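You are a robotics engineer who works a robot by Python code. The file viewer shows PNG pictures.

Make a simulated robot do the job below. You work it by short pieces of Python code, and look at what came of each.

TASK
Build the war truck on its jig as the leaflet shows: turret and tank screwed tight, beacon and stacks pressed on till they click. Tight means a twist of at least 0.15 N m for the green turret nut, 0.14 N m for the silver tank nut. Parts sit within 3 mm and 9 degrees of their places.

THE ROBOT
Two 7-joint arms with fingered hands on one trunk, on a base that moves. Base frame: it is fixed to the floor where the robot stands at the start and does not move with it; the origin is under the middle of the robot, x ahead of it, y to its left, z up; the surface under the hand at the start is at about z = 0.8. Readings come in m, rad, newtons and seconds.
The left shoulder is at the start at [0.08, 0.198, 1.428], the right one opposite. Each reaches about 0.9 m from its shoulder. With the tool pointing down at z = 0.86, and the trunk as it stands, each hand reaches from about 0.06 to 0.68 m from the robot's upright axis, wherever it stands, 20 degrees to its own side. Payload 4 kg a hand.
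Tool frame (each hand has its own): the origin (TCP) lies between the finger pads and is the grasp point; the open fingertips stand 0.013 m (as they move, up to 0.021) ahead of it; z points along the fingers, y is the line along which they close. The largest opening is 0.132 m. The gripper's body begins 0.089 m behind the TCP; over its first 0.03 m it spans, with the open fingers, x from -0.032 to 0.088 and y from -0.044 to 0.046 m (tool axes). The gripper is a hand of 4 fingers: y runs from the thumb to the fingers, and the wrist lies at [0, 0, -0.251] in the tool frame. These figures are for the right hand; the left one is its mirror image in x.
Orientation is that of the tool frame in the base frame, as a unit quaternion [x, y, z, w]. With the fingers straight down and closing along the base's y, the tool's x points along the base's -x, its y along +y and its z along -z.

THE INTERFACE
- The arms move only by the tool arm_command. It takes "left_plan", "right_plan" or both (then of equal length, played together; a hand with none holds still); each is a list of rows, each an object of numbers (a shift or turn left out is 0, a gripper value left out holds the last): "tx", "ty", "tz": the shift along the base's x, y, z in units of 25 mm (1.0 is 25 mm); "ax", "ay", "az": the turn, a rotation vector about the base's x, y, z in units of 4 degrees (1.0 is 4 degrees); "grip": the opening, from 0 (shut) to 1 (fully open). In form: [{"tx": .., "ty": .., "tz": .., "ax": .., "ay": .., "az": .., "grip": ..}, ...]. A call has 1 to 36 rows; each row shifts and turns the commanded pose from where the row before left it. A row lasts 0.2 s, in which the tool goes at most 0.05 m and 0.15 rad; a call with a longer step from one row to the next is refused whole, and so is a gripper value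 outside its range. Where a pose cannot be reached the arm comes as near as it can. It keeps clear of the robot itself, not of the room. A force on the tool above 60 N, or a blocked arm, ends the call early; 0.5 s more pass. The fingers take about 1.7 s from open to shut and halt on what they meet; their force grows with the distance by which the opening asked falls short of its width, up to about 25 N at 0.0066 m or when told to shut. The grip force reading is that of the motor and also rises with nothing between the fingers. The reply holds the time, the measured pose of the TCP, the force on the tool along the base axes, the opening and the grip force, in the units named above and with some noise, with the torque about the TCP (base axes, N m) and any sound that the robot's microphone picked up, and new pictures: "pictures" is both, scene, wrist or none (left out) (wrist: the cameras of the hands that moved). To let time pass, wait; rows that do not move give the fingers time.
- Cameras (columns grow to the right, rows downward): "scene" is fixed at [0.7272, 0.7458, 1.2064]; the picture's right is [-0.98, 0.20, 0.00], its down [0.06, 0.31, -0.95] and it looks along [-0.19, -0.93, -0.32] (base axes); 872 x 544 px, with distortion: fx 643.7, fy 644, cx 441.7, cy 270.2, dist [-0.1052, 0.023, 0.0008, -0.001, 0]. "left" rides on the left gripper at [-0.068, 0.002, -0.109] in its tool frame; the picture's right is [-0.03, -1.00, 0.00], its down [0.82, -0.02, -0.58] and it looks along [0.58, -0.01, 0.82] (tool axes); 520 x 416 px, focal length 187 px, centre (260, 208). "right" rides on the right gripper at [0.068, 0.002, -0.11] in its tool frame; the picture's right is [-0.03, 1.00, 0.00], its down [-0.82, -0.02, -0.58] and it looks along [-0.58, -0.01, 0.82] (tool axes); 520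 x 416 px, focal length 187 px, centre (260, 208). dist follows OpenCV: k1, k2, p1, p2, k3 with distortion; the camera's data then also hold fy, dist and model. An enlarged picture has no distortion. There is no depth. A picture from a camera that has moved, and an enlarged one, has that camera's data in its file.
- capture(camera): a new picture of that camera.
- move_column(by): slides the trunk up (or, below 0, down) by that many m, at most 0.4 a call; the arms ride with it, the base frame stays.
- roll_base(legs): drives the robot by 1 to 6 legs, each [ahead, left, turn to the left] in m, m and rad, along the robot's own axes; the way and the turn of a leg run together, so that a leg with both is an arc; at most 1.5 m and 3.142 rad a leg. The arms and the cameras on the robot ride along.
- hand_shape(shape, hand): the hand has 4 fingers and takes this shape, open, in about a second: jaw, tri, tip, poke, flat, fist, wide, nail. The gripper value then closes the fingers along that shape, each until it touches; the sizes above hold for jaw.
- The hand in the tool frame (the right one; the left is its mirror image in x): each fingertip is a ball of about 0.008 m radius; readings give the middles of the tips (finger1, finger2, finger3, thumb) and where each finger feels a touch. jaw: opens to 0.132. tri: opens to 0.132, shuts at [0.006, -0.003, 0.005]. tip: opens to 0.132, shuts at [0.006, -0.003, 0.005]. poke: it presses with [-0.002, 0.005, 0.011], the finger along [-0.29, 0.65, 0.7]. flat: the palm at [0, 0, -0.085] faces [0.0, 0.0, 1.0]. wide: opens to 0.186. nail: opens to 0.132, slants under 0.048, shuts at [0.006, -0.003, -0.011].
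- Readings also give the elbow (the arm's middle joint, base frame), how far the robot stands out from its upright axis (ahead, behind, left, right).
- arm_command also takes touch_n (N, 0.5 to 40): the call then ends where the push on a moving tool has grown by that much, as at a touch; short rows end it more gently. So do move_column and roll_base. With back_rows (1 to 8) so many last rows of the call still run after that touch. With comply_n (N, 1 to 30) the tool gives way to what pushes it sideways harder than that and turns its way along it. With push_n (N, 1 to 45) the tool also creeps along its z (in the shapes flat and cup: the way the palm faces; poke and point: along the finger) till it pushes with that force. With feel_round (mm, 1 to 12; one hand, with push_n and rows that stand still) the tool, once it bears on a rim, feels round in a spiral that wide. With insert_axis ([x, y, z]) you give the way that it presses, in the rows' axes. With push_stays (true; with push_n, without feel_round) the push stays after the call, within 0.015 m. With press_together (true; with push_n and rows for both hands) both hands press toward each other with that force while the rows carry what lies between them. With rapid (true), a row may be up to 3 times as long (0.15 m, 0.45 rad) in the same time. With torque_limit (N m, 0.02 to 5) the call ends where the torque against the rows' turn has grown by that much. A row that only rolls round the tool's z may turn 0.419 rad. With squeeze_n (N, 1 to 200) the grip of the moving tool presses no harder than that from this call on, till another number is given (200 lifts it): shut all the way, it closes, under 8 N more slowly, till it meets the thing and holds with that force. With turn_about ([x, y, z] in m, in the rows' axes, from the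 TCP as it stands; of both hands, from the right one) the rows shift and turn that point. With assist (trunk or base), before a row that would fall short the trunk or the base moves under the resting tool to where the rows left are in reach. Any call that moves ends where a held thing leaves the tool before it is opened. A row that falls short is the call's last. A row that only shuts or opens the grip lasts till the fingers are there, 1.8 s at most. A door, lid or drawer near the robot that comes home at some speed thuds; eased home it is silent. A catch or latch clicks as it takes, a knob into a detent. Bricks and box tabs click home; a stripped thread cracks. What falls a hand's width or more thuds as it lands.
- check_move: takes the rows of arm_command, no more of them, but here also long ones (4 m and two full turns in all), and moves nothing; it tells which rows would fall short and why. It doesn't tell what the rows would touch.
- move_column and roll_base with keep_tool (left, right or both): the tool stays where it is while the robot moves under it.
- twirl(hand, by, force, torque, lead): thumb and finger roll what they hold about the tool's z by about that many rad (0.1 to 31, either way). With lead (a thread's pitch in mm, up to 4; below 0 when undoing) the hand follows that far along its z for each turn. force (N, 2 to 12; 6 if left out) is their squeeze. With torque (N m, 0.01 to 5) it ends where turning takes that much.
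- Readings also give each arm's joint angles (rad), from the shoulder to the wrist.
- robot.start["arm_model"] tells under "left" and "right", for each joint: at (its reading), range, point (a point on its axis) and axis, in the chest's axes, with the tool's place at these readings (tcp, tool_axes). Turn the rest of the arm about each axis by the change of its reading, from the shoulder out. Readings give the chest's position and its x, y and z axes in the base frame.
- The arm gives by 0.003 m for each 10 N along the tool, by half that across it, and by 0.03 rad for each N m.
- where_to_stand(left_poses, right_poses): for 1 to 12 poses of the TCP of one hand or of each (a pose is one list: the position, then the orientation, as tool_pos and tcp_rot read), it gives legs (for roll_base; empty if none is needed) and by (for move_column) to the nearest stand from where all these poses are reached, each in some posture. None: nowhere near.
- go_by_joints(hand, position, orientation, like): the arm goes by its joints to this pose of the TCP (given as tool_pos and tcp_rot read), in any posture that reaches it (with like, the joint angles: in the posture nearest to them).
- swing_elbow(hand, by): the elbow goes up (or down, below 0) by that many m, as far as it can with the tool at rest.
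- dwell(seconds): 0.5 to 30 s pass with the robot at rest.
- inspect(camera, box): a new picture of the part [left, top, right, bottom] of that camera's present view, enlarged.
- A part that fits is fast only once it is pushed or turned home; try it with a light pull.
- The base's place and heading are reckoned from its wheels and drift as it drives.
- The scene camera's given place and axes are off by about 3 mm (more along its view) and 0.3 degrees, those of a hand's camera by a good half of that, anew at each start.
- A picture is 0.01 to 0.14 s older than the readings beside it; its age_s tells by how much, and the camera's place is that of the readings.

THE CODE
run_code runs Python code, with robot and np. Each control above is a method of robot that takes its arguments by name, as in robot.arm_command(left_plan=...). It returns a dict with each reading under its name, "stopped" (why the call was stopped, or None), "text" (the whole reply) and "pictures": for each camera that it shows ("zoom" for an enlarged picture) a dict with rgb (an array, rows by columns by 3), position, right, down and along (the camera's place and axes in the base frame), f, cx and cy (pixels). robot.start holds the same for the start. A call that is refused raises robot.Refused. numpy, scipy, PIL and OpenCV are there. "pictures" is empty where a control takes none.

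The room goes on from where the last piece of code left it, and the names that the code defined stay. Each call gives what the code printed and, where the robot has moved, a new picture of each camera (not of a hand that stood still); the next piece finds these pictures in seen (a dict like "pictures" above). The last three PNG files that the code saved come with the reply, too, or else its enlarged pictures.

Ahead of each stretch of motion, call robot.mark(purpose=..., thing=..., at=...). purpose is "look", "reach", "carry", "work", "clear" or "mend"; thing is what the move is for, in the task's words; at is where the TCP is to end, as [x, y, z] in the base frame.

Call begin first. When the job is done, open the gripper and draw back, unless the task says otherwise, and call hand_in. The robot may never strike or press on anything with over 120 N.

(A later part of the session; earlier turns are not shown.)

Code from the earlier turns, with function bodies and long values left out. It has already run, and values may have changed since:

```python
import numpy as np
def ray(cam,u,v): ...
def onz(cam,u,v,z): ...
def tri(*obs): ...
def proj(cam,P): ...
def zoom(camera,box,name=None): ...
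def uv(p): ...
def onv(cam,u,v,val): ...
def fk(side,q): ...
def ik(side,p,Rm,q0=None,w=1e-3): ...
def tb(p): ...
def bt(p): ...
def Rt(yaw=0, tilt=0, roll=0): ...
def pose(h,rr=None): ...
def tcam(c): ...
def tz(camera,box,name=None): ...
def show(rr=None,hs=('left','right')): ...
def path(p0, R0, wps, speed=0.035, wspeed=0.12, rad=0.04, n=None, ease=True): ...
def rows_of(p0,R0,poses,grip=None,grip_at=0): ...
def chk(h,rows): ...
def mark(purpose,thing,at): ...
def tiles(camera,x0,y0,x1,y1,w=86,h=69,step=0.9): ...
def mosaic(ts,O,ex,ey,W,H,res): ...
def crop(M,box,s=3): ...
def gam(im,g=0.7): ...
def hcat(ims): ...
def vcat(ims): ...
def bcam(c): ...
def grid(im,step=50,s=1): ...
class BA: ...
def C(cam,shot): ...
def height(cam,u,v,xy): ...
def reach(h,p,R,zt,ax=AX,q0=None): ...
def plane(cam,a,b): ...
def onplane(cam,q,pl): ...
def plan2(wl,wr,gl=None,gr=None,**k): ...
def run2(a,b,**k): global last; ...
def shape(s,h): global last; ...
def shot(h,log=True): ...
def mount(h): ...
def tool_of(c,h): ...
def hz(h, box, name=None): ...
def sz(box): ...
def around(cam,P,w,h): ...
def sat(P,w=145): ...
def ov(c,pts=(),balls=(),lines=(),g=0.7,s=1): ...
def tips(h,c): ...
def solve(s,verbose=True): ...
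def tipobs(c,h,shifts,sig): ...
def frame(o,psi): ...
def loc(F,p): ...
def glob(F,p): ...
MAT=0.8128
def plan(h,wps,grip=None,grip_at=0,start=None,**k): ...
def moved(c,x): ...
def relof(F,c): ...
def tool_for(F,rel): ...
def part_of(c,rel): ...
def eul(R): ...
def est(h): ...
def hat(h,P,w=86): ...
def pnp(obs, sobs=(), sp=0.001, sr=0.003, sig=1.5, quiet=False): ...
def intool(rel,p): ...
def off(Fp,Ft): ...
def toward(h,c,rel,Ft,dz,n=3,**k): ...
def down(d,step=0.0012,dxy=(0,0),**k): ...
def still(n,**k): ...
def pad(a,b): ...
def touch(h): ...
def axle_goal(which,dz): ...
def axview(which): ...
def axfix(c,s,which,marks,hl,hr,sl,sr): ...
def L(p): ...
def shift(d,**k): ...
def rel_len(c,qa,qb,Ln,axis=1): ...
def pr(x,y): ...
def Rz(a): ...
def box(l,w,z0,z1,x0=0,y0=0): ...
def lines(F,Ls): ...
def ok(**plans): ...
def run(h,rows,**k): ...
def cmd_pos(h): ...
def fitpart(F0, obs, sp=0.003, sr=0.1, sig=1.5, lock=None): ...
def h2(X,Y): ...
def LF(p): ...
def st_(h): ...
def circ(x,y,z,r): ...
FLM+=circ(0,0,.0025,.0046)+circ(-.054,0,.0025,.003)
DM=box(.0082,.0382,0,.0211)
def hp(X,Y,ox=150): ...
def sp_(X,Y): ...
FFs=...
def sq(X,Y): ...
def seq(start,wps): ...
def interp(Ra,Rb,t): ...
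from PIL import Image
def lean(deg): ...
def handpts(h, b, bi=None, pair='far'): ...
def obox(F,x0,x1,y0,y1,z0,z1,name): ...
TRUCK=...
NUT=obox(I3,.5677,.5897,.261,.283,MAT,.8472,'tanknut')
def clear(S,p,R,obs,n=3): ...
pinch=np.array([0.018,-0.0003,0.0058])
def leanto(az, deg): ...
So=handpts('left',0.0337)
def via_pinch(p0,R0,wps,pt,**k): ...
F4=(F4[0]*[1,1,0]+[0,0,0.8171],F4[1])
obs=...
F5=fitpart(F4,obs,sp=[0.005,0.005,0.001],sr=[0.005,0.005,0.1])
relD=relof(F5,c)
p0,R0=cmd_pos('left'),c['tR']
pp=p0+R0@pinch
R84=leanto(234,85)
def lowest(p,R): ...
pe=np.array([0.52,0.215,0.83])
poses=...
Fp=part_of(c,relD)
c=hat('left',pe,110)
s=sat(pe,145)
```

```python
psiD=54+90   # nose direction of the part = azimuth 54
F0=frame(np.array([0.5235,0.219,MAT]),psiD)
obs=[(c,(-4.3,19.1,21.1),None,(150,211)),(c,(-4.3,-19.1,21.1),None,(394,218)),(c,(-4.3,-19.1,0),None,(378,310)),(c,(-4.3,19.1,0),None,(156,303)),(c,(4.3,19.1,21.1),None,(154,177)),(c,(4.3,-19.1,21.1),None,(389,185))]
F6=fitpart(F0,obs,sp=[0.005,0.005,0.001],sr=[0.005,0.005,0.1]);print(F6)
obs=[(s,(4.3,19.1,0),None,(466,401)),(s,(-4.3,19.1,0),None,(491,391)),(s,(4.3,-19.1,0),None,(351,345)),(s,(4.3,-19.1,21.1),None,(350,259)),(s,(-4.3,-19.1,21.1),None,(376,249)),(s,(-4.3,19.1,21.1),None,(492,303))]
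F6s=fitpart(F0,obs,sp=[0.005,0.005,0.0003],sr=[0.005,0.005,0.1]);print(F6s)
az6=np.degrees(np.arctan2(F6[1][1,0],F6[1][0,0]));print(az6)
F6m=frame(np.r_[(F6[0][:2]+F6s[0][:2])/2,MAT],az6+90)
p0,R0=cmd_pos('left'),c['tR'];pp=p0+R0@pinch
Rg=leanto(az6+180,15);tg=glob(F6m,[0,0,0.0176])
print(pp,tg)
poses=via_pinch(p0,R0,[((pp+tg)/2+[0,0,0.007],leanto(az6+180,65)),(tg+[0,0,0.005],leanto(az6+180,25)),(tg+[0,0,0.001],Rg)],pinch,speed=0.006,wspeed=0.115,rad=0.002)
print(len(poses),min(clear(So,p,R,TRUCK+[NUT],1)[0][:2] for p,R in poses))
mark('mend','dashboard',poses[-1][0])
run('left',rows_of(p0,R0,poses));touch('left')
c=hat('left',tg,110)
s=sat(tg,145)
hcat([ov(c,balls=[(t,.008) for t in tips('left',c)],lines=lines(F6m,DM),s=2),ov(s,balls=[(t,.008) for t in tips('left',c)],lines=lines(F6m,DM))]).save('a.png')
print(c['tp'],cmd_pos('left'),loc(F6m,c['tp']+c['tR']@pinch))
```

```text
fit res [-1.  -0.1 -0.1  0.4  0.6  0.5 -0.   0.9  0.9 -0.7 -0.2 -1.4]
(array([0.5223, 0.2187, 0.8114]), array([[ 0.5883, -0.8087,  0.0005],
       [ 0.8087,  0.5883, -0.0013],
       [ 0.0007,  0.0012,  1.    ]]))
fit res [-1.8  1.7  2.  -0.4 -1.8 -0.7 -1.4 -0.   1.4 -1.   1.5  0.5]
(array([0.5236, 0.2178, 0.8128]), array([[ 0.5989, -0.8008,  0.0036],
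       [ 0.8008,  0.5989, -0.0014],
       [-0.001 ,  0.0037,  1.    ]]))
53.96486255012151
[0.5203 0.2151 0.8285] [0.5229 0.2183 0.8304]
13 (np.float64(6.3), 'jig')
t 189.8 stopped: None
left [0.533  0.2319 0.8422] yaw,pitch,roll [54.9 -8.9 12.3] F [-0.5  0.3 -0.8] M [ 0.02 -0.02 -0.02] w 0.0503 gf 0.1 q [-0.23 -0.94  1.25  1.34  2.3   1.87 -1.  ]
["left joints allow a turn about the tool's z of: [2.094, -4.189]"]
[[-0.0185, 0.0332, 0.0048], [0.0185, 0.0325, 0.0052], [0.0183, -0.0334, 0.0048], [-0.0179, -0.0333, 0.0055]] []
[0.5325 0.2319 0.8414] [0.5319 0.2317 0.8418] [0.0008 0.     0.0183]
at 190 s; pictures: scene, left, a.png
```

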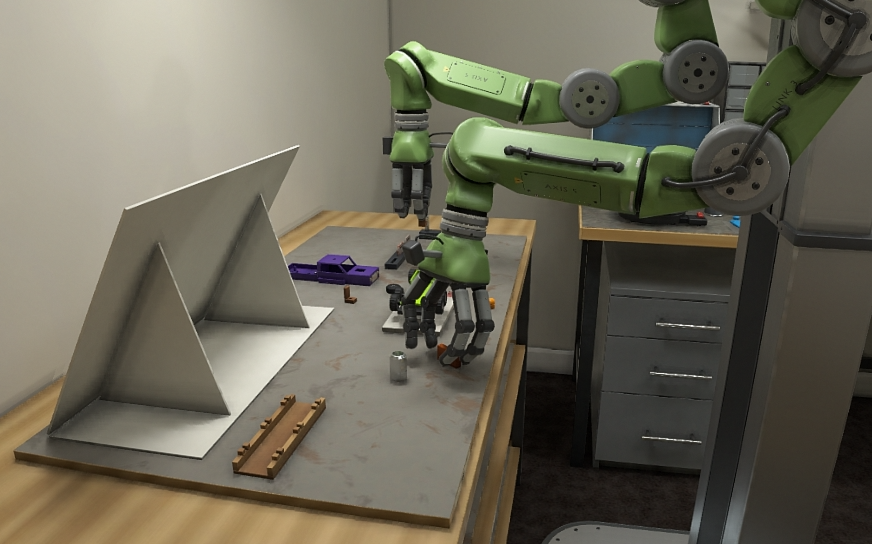

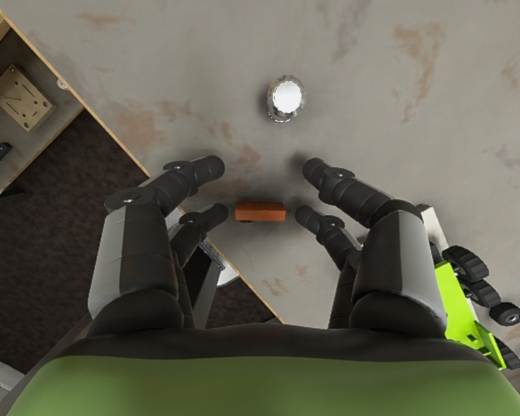

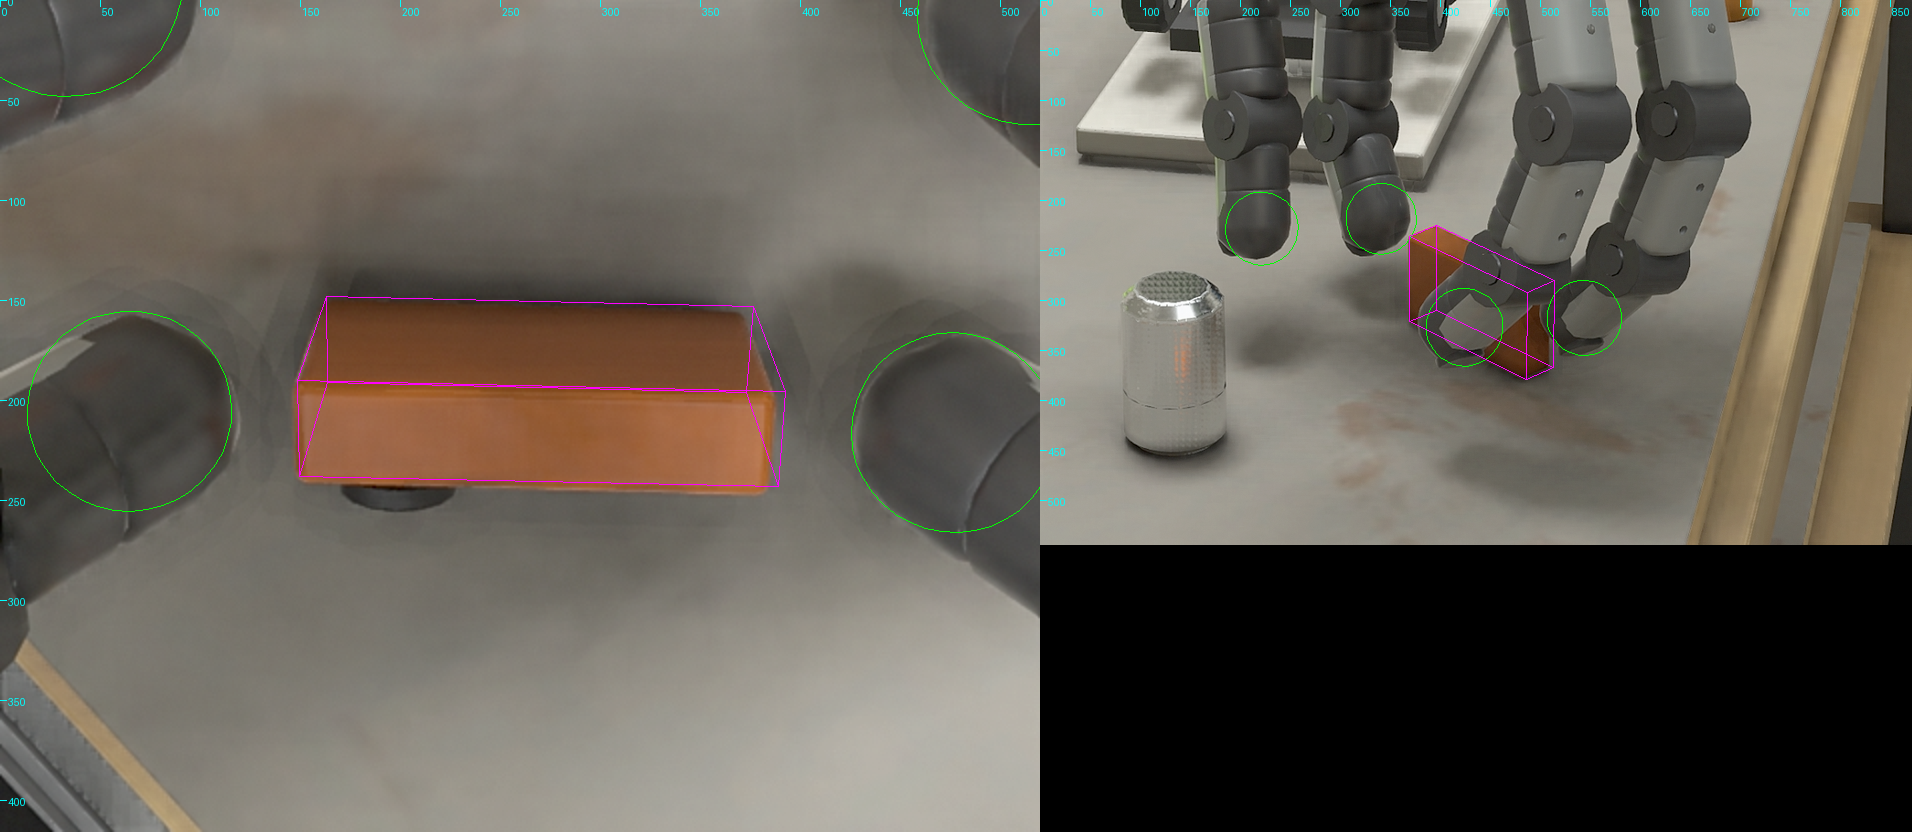

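```python
d6=F6m[1][:,0]
run('left',[shift(-0.0011*d6+[0,0,-0.0007]),dict(grip=0.235)],squeeze_n=8);touch('left')
c=hat('left',tg,110)
s=sat(tg,145)
hcat([ov(c,balls=[(t,.008) for t in tips('left',c)],s=2),ov(s,balls=[(t,.008) for t in tips('left',c)],lines=lines(F6m,DM))]).save('a.png')
print(c['tp'],cmd_pos('left'),loc(F6m,c['tp']+c['tR']@pinch))
```

```text
t 191.3 stopped: None
left [0.5313 0.2299 0.8411] yaw,pitch,roll [54.9 -9.1 12.4] F [-0.5 -0.4 -0.9] M [-0.03 -0.    0.  ] w 0.0314 gf 0.0 q [-0.24 -0.94  1.25  1.34  2.3   1.87 -1.  ]
["left joints allow a turn about the tool's z of: [2.094, -4.189]"]
[[-0.0178, 0.0138, 0.0008], [0.0182, 0.0244, 0.0044], [0.0181, -0.0238, 0.0049], [-0.0175, -0.0168, 0.0035]] ['left_touch: [-, [0.0177, 0.0201, 0.0045], [0.0186, -0.0193, 0.005], -]']
[0.5319 0.2314 0.8406] [0.5315 0.2308 0.8411] [0.     0.0002 0.0174]
at 191 s; pictures: scene, left, a.png
```

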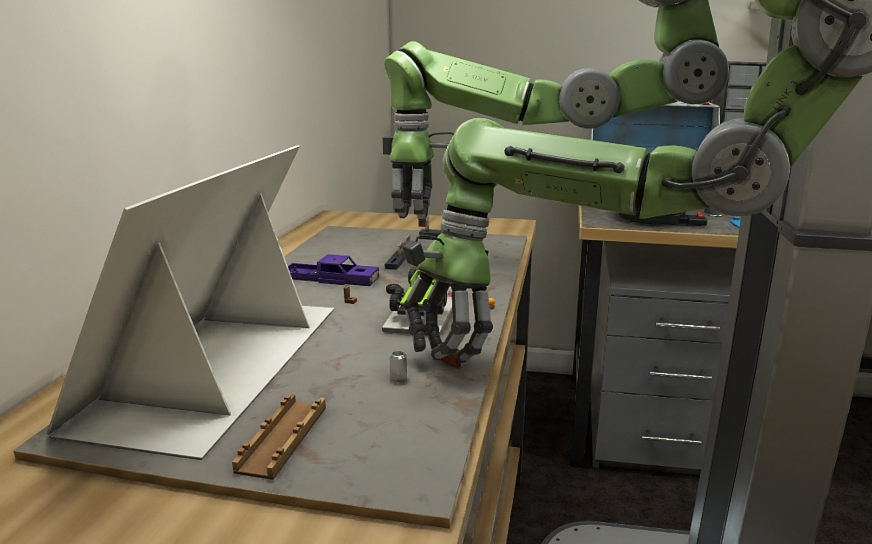

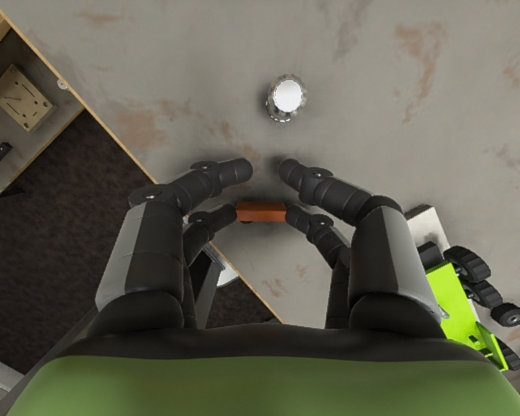

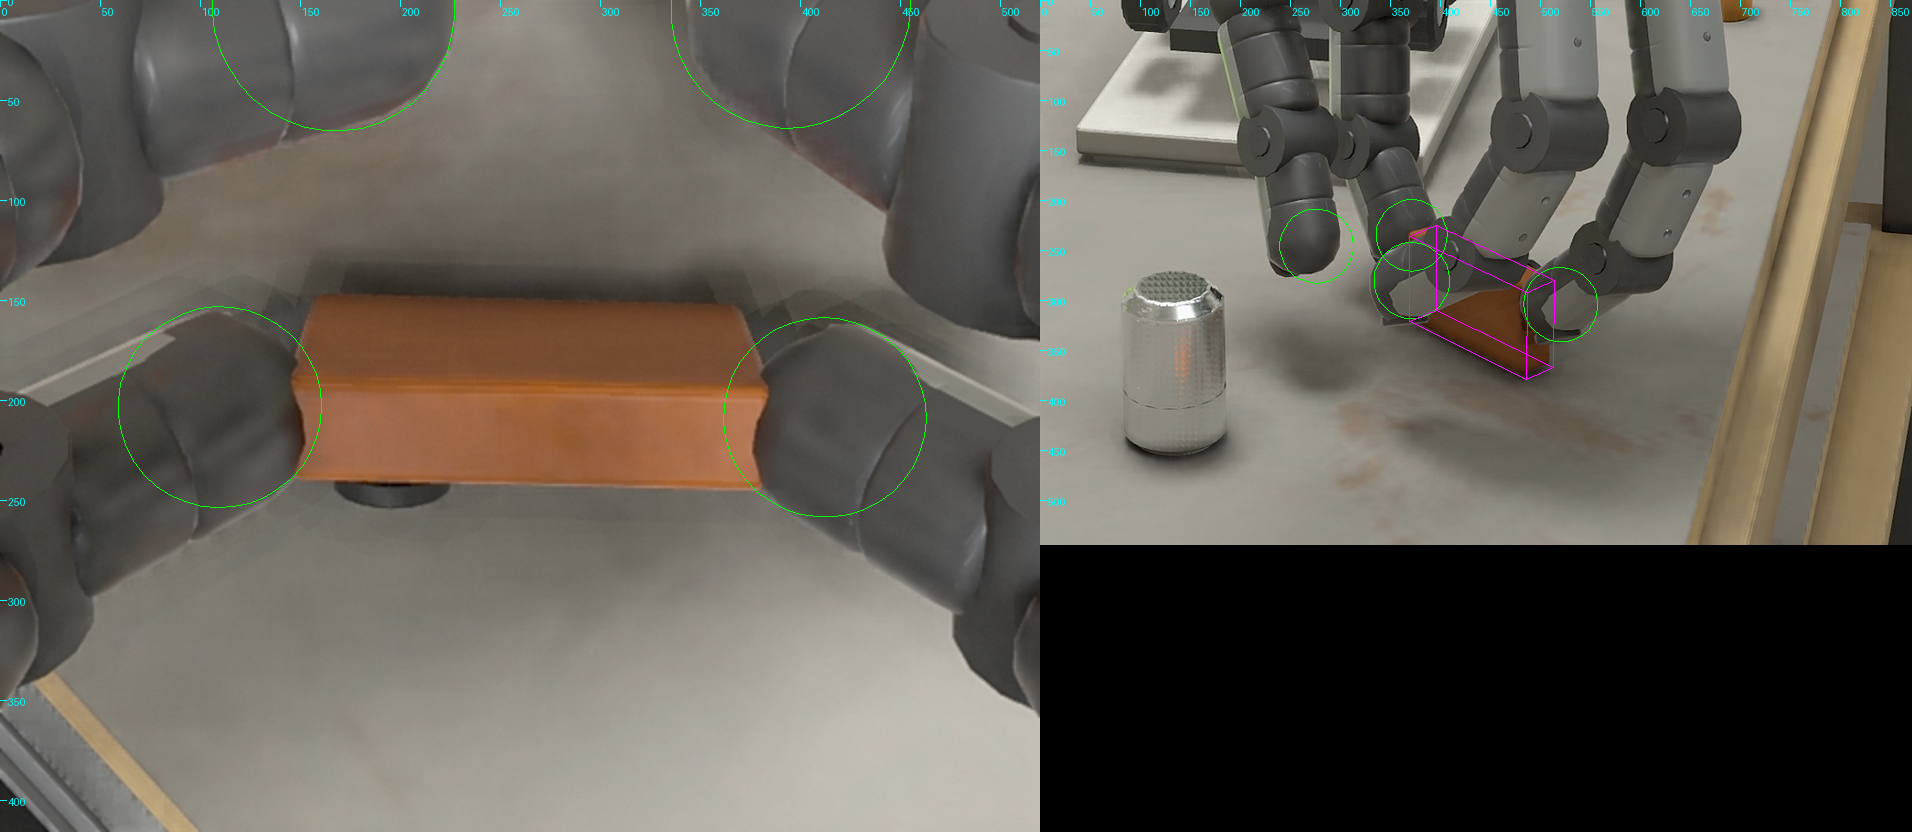

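```python
obs=[(c,(4.3,19.1,21.1),None,(145,189)),(c,(4.3,-19.1,21.1),None,(385,194)),(c,(-4.3,-19.1,21.1),None,(381,245)),(c,(-4.3,19.1,21.1),None,(147,240)),(c,(4.3,19.1,0),None,(157,146)),(c,(4.3,-19.1,0),None,(370,152))]
F7=fitpart(F6m,obs,sp=[0.005,0.005,0.001],sr=[0.01,0.01,0.1]);relD=relof(F7,c);print('pinch in part',loc(F7,c['tp']+c['tR']@pinch))
SLOT=(glob(FFs,[0.0247,0,0.0025]),FFs[1])
pt,Rg=tool_for(SLOT,relD);print(pt,eul(Rg))
p0,R0=cmd_pos('left'),c['tR'];pp=p0+R0@pinch;ph=pt+Rg@pinch
wps=[(pp+[0,0,0.05],leanto(240,13)),(np.array([0.555,0.15,0.935]),Rt(150)),(np.array([0.59,0.04,0.94]),Rt(250,0,-8)),(ph+[0,0,0.05],Rg),(ph+[0,0,0.016],Rg)]
poses=via_pinch(p0,R0,wps,pinch,speed=0.025,wspeed=0.142,rad=0.02)
Sd=handpts('left',0.025,0.015)+[(relD[0]+relD[1]@np.array([0,y,z]),0.0045) for y in np.linspace(-.015,.015,5) for z in(.0045,.012)]
print(len(poses),[clear(Sd,p,R,TRUCK+[NUT],1)[0][:2] for p,R in poses][::2])
rows=rows_of(p0,R0,poses);print(ok(left_plan=rows))
Image.new('RGB',(8,8)).save('a.png')
```

```text
fit res [-1.   0.1  1.2  0.6  1.1 -0.7 -2.  -0.9  0.7  1.1 -0.2  0.1]
pinch in part [ 0.0019 -0.0001  0.019 ]
[ 0.599  -0.0086  0.8846] [-88.26  -0.11 -15.09]
31 [(np.float64(19.0), 'tanknut'), (np.float64(32.9), 'tanknut'), (np.float64(52.2), 'tanknut'), (np.float64(63.3), 'tanknut'), (np.float64(62.2), 'wheel'), (np.float64(54.8), 'wheel'), (np.float64(53.2), 'wheel'), (np.float64(54.6), 'wheel'), (np.float64(55.7), 'wheel'), (np.float64(54.1), 'post'), (np.float64(42.4), 'post'), (np.float64(33.4), 'post'), (np.float64(26.7), 'post'), (np.float64(20.6), 'post'), (np.float64(15.5), 'post'), (np.float64(5.5), 'cabwalls')]
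True
at 191 s; pictures: scene, a.png
```

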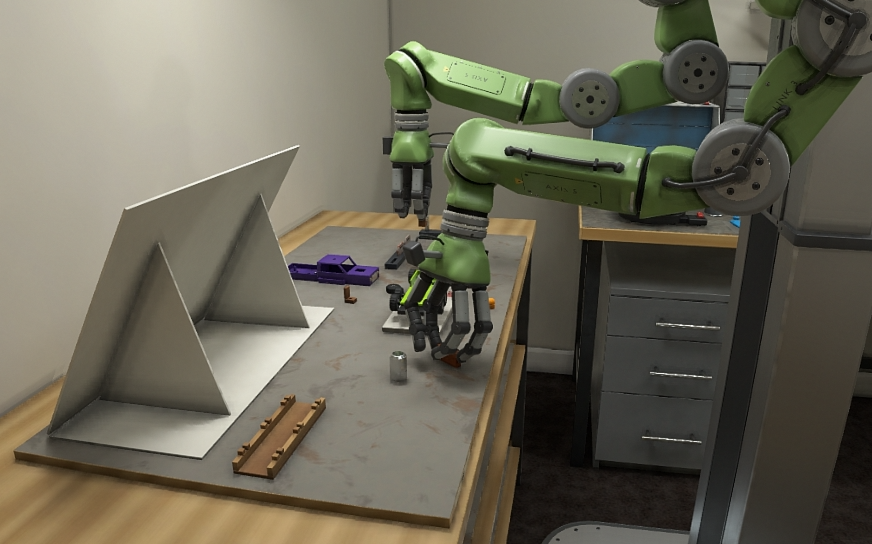

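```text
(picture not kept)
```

```python
F7=fitpart(F6m,obs,sp=[0.005,0.005,0.0003],sr=[0.01,0.01,0.1]);relD=relof(F7,c);print('pinch in part',loc(F7,c['tp']+c['tR']@pinch))
pt,Rg=tool_for(SLOT,relD);ph=pt+Rg@pinch
wps[-2:]=[(ph+[0,0,0.05],Rg),(ph+[0,0,0.016],Rg)]
poses=via_pinch(p0,R0,wps,pinch,speed=0.025,wspeed=0.142,rad=0.02)
mark('carry','dashboard',pt)
run('left',rows_of(p0,R0,poses));touch('left')
c=hat('left',glob(SLOT,[0,0,.015]),130);Fp=part_of(c,relD)
s=sat(glob(SLOT,[0,0,.015]),110)
off(Fp,SLOT)
hcat([ov(c,lines=lines(Fp,DM)+lines(FFs,FLM),s=2),ov(s,balls=[(t,.008) for t in tips('left',c)],lines=lines(Fp,DM)+lines(FFs,FLM))]).save('a.png')
```

```text
fit res [-2.3 -0.1  2.3  0.6  2.2 -0.3 -3.3 -0.6 -0.3  0.8  0.6 -0.1]
pinch in part [ 0.0014 -0.0001  0.0177]
t 197.9 stopped: None
left [ 0.5988 -0.0088  0.8975] yaw,pitch,roll [-88.1  -0.3 -15.1] F [-0.4  0.4  0.4] M [-0.01  0.03 -0.03] w 0.0316 gf 0.1 q [-0.47  0.16  0.13  1.75  2.43  2.46  2.79]
["left joints allow a turn about the tool's z of: [5.934, -0.175]"]
[[-0.0181, 0.0231, 0.0056], [0.0179, 0.0248, 0.0047], [0.0178, -0.0253, 0.0056], [-0.018, -0.0237, 0.0051]] ['left_touch: [-, [0.0183, 0.0191, 0.0046], [0.0182, -0.019, 0.0052], -]']
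part vs place: mm [-0.44  0.16 14.39] deg [0.12 0.09 0.16]
at 198 s; pictures: scene, left, a.png
```

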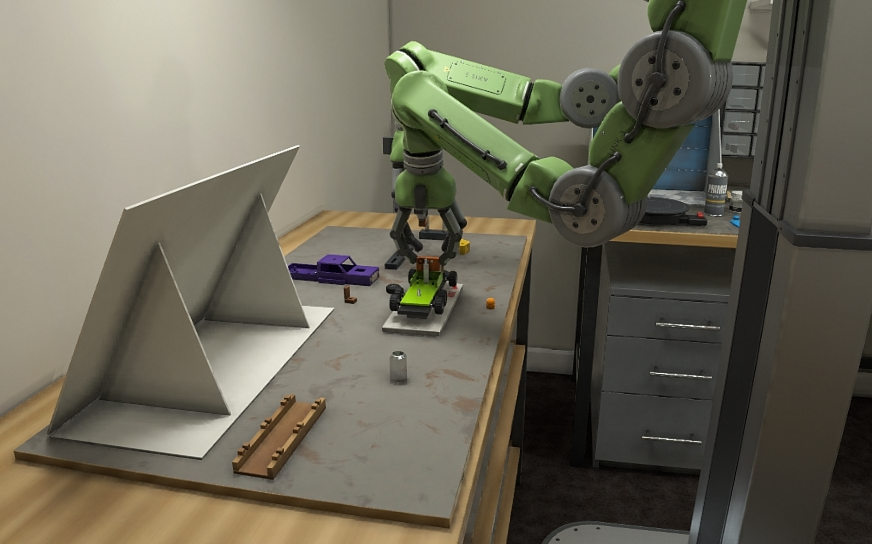

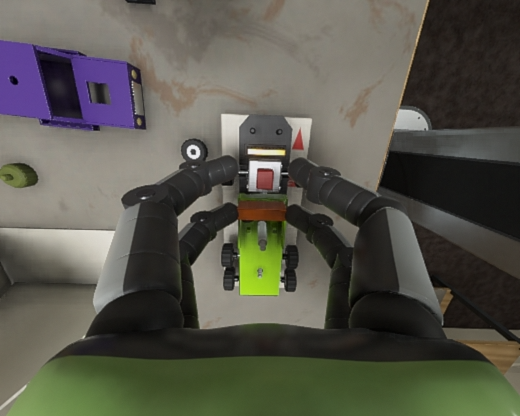

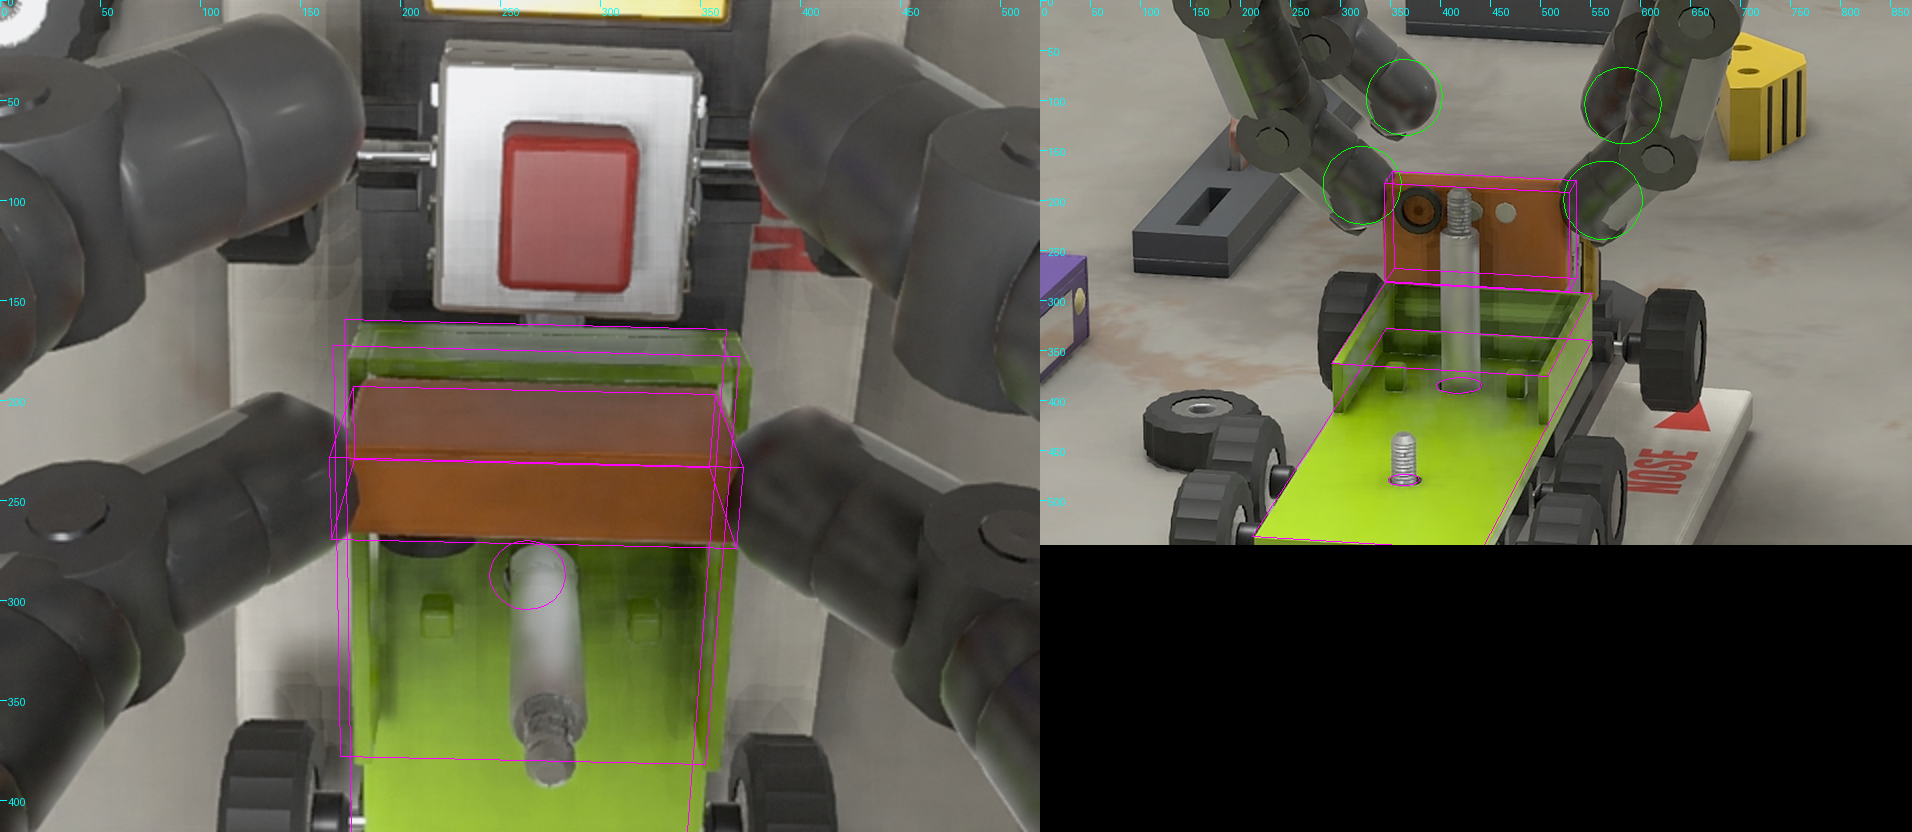

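```python
c=hat('left',glob(SLOT,[0,0,.012]),80)
s=sat(glob(SLOT,[0,0,.012]),70)
hcat([ov(c,s=2,g=0.6),ov(s,g=0.6)]).save('a.png')
print(FLM[:8])
```

```text
[[(-0.0875, -0.0218, 0.0025), (0.0315, -0.0218, 0.0025), (0.0315, 0.0218, 0.0025), (-0.0875, 0.0218, 0.0025), (-0.0875, -0.0218, 0.0025)], [(-0.019499999999999997, -0.0218, 0.0127), (0.0315, -0.0218, 0.0127), (0.0315, 0.0218, 0.0127), (-0.019499999999999997, 0.0218, 0.0127), (-0.019499999999999997, -0.0218, 0.0127)], [(np.float64(0.0046), np.float64(0.0), 0.0025), (np.float64(0.00444325807206238), np.float64(0.0011905703276381895), 0.0025), (np.float64(0.003983714041281519), np.float64(0.002300004877667973), 0.0025), (np.float64(0.0032526852195516875), np.float64(0.003252697167353578), 0.0025), (np.float64(0.00229999024465371), np.float64(0.0039837224896442985), 0.0025), (np.float64(0.0011905540066319321), np.float64(0.004443262445241408), 0.0025), (np.float64(-1.6896743474372835e-08), np.float64(0.0045999999999689675), 0.0025), (np.float64(-0.0011905866486283828), np.float64(0.004443253698823401), 0.0025), (np.float64(-0.0023000195106512027), np.float64(0.0039837055928649895), 0.0025), (np.float64(-0.0032527091151115825), np.float64(0.0032526732717059093), 0.0025), (np.float64(-0.003983730937953327), np.float64(0.0022999756116084146), 0.0025), (np.float64(-0.004443266818360486), np.float64(0.001190537685609611), 0.0025), (np.float64(-0.004599999999875869), np.float64(-3.379348694851769e-08), 0.0025), (np.float64(-0.004443249325524473), np.float64(-0.0011906029696025118), 0.0025), (np.float64(-0.003983697144394711), np.float64(-0.0023000341436033994), 0.0025), (np.float64(-0.0032526613238162455), np.float64(-0.0032527210628256996), 0.0025), (np.float64(-0.0022999609785320876), np.float64(-0.003983739386208606), 0.0025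), (np.float64(-0.0011905213645712275), np.float64(-0.004443271191419612), 0.0025), (np.float64(5.0690230424249395e-08), np.float64(-0.004599999999720706), 0.0025), (np.float64(0.0011906192905605786), np.float64(-0.004443244952165593), 0.0025), (np.float64(0.0023000487765245646), np.float64(-0.003983688695870681), 0.0025), (np.float64(0.003252733010495931), np.float64(-0.0032526493758826937), 0.0025), (np.float64(0.003983747834410135), np.float64(-0.0022999463454247268), 0.0025), (np.float64(0.0044432755644187895), np.float64(-0.0011905050435167793), 0.0025), (np.float64(0.004599999999503479), np.float64(6.758697389929717e-08), 0.0025)], [(np.float64(-0.051), np.float64(0.0), 0.0025), (np.float64(-0.05110222299648105), np.float64(0.0007764589093292541), 0.0025), (np.float64(-0.051401925625251185), np.float64(0.0015000031810878086), 0.0025), (np.float64(-0.05187868355246629), np.float64(0.002121324239578421), 0.0025), (np.float64(-0.05250000636218236), np.float64(0.0025980798845506295), 0.0025), (np.float64(-0.05322355173480526), np.float64(0.0028977798555922226), 0.0025), (np.float64(-0.05400001101961531), np.float64(0.002999999999979761), 0.0025), (np.float64(-0.05477646955345329), np.float64(0.0028977741514065658), 0.0025), (np.float64(-0.05550001272433774), np.float64(0.00259806886491195), 0.0025), (np.float64(-0.05612133203159451), np.float64(0.0021213086554603758), 0.0025), (np.float64(-0.05659808539431739), np.float64(0.001499984094527227), 0.0025), (np.float64(-0.0568977827076264), np.float64(0.0007764376210497463), 0.0025), (np.float64(-0.056999999999919046), np.float64(-2.2039230618598495e-08), 0.0025), (np.float64(-0.05689777129925509), np.float64(-0.0007764801975668555), 0.0025), (np.float64(-0.05659806335504003), np.float64(-0.0015000222675674343), 0.0025), (np.float64(-0.05612130086335842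), np.float64(-0.002121339823581978), 0.0025), (np.float64(-0.05549997455121658), np.float64(-0.0025980909040490907), 0.0025), (np.float64(-0.05477642697689428), np.float64(-0.0028977855596214862), 0.0025), (np.float64(-0.05399996694115407), np.float64(-0.002999999999817852), 0.0025), (np.float64(-0.05322350915833006), np.float64(-0.002897768447064517), 0.0025), (np.float64(-0.05249996818922311), np.float64(-0.0025980578451330534), 0.0025), (np.float64(-0.05187865238445918), np.float64(-0.0021212930712278437), 0.0025), (np.float64(-0.05140190358625426), np.float64(-0.0014999650078856915), 0.0025), (np.float64(-0.05110221158842253), np.float64(-0.0007764163327283344), 0.0025), (np.float64(-0.051000000000323814), np.float64(4.407846123867207e-08), 0.0025)]]
at 198 s; pictures: a.png
```

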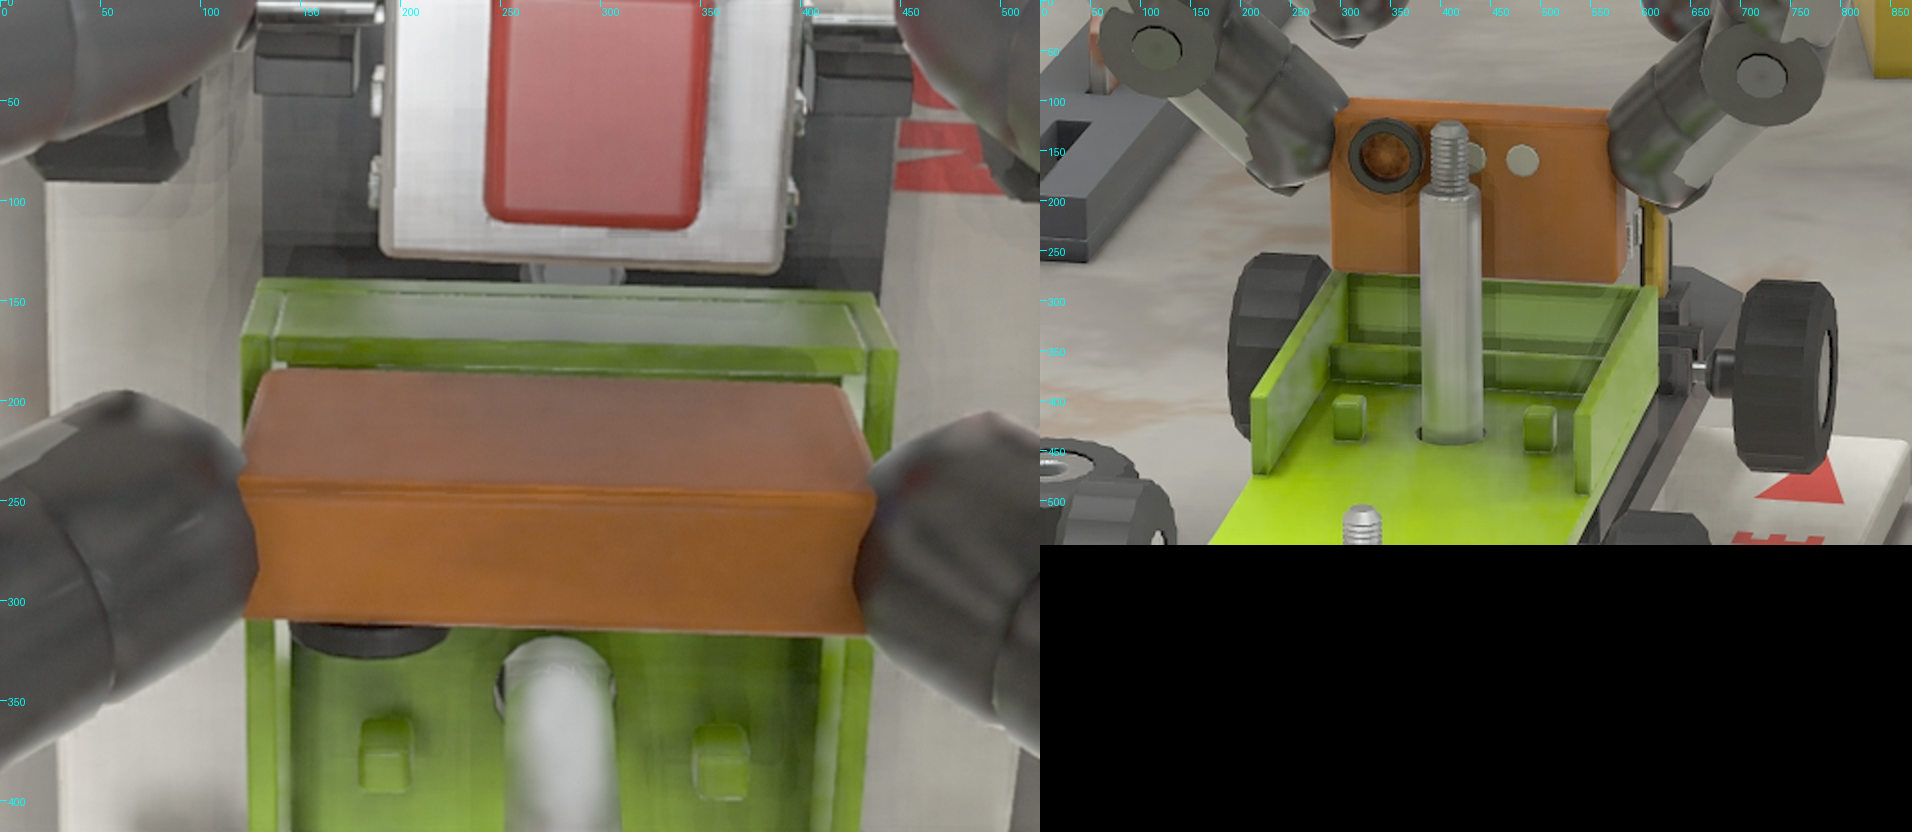

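```python
def G(F,p): return glob(F,np.array(p)/1000)
fl=[(G(FFs,(31.5,21.8,12.7)),(120.5,167)),(G(FFs,(31.5,-21.8,12.7)),(449,175)),(G(FFs,(31.5,21.8,0)),(129,139)),(G(FFs,(31.5,-21.8,0)),(437,146)),(G(FFs,(-3.8,12.3,7)),(193,386)),(G(FFs,(-3.8,-12.3,7)),(360,389))]
x=pnp([(c,fl)],sp=0.0012,sr=0.003);cm=moved(c,x)
obs=[(cm,(4.3,19.1,0),None,(131,184)),(cm,(4.3,-19.1,0),None,(421,192)),(cm,(4.3,19.1,21.1),None,(119,243)),(cm,(4.3,-19.1,21.1),None,(440,250)),(cm,(-4.3,19.1,21.1),None,(121,308)),(cm,(-4.3,-19.1,21.1),None,(434,318)),
(s,(-4.3,19.1,0),None,(292,272)),(s,(-4.3,-19.1,0),None,(578,284)),(s,(4.3,19.1,21.1),(4.3,-19.1,21.1),(420,101))]
Fq=fitpart(part_of(cm,relD),obs,sp=0.001,sr=0.04);off(Fq,SLOT);off(part_of(cm,relD),SLOT)
for p,q in[((-19.5,21.8,12.7),(212,398)),((-19.5,-21.8,12.7),(549,414)),((31.5,-21.8,12.7),(619,287)),((31.5,21.8,12.7),(294,271))]: print(proj(s,G(FFs,p)).round(1),q)
Image.new('RGB',(8,8)).save('a.png')
```

```text
pnp [ 1.6 -1.1 -0.2  0.7  0.2 -1.6] res [-0.3 -1.4  0.3 -0.9  0.9  0.2 -0.6  1.2 -0.5 -0.  -0.1  0.9]
fit res [-0.7 -0.1  2.7 -0.5 -9.3 -1.9  5.  -0.2 -9.8  2.3  5.4  0.7 -1.4 -0.3  0.2  0.4 -2. ]
part vs place: mm [ 1.1   1.04 13.61] deg [-0.57 -0.    0.15]
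part vs place: mm [ 0.64  1.72 14.23] deg [0.12 0.13 0.07]
[209.6 397.8] (212, 398)
[549.5 417.4] (549, 414)
[619.7 287.8] (619, 287)
[294.6 270. ] (294, 271)
at 198 s; pictures: a.png
```

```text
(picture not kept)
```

```python
dxy=SLOT[1]@np.array([-0.0012,-0.0012,0])
mark('carry','dashboard',pt)
run('left',[shift(dxy+[0,0,-0.001])]+down(0.0148,0.0012),touch_n=2.5);touch('left')
c=hat('left',glob(SLOT,[0,0,.012]),80)
s=sat(glob(SLOT,[0,0,.012]),70)
off(part_of(moved(c,x),relD),SLOT)
hcat([ov(c,s=2,g=0.6),ov(s,g=0.6,lines=lines(SLOT,DM))]).save('a.png')
```

```text
t 200.0 stopped: stopped in row 8 (left hand): the force on the tool changed by as much as was asked; the commanded pose now lies on the row's line, as far along as the tool got
left [ 0.5975 -0.0067  0.8947] yaw,pitch,roll [-88.2  -0.2 -15. ] F [ 0.3 -0.2  0.4] M [-0.    0.05  0.03] w 0.0317 gf 0.0 q [-0.47  0.16  0.13  1.76  2.44  2.44  2.79]
["left joints allow a turn about the tool's z of: [5.934, -0.175]", "stopped in row 8 (left hand): the force on the tool changed by as much as was asked; the commanded pose now lies on the row's line, as far along as the tool got"]
[[-0.0181, 0.0231, 0.0056], [0.0179, 0.0248, 0.0047], [0.018, -0.0234, 0.0049], [-0.018, -0.0237, 0.0051]] ['left_touch: [-, [0.0181, 0.0185, 0.0045], [0.0175, -0.0188, 0.0043], -]']
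part vs place: mm [-0.16  0.74 11.28] deg [ 0.09  0.2  -0.06]
at 200 s; pictures: scene, left, a.png
```

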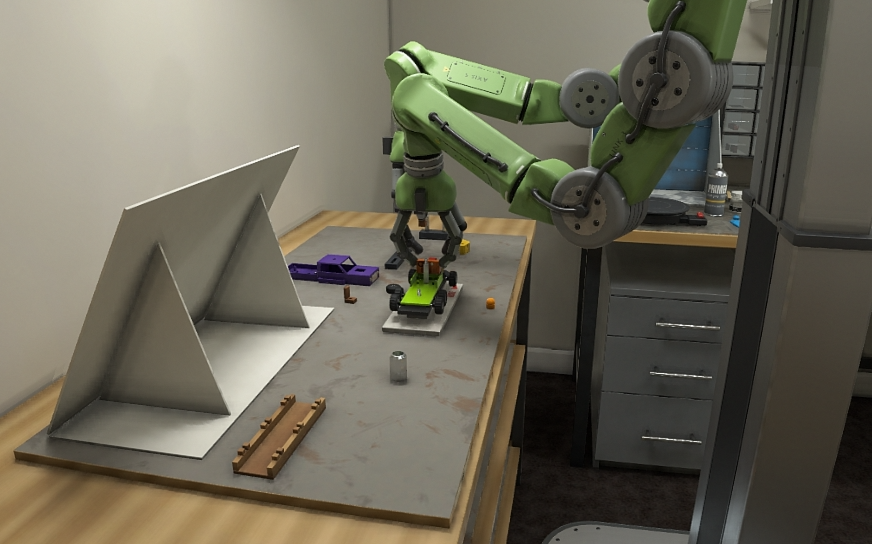

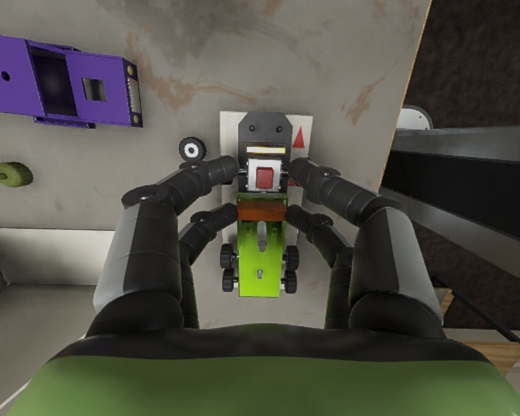

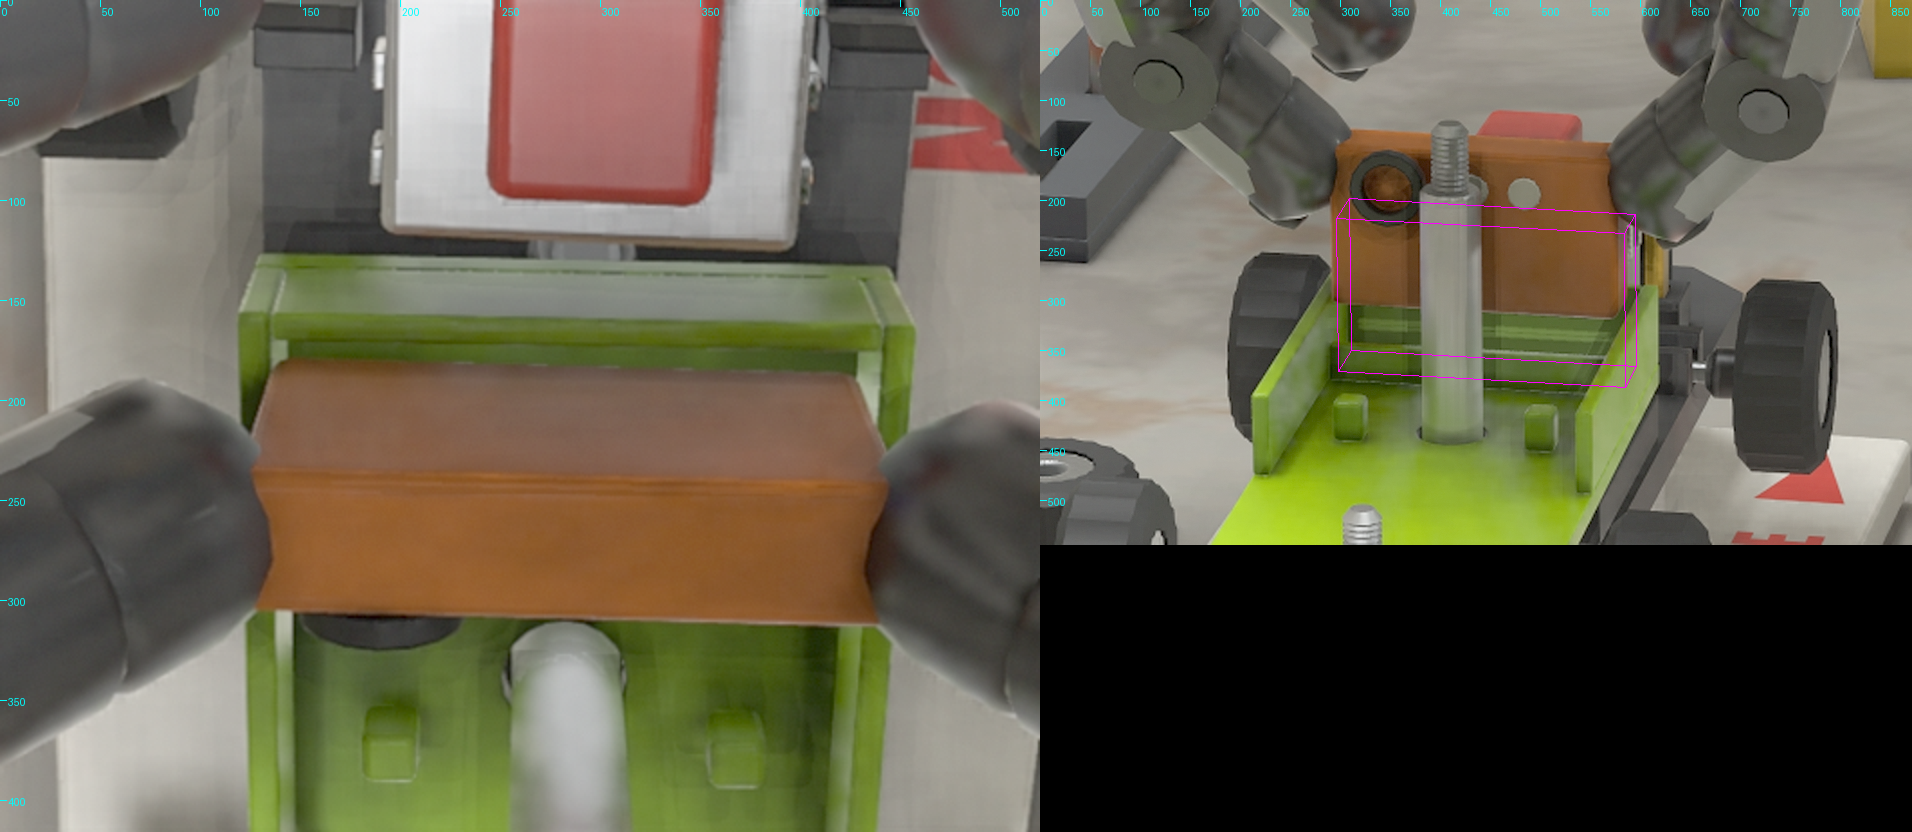

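```python
dxy=SLOT[1]@np.array([0.0004,-0.0008,0])
run('left',[shift(dxy+[0,0,0.0003])]+still(1)+down(0.013,0.0012),touch_n=2.5);touch('left')
c=hat('left',glob(SLOT,[0,0,.012]),80)
s=sat(glob(SLOT,[0,0,.012]),70)
off(part_of(moved(c,x),relD),SLOT)
hcat([ov(c,s=2,g=0.6),ov(s,g=0.6,lines=lines(SLOT,DM))]).save('a.png')
```

```text
t 203.2 stopped: stopped in row 13 (left hand): the force on the tool changed by as much as was asked; the commanded pose now lies on the row's line, as far along as the tool got
left [ 0.5967 -0.007   0.8842] yaw,pitch,roll [-88.2  -0.2 -15. ] F [-0.3  0.1  0.5] M [-0.01 -0.02 -0.01] w 0.0314 gf 0.0 q [-0.47  0.15  0.11  1.75  2.48  2.39  2.83]
["left joints allow a turn about the tool's z of: [5.934, -0.175]", "stopped in row 13 (left hand): the force on the tool changed by as much as was asked; the commanded pose now lies on the row's line, as far along as the tool got"]
[[-0.0181, 0.0231, 0.0056], [0.0179, 0.0248, 0.0047], [0.018, -0.0234, 0.0049], [-0.018, -0.0237, 0.0051]] ['left_touch: [-, [0.0184, 0.0191, 0.0051], [0.0178, -0.02, 0.0051], -]']
part vs place: mm [-0.27 -0.29  0.79] deg [ 0.11  0.22 -0.02]
at 203 s; pictures: scene, left, a.png
```

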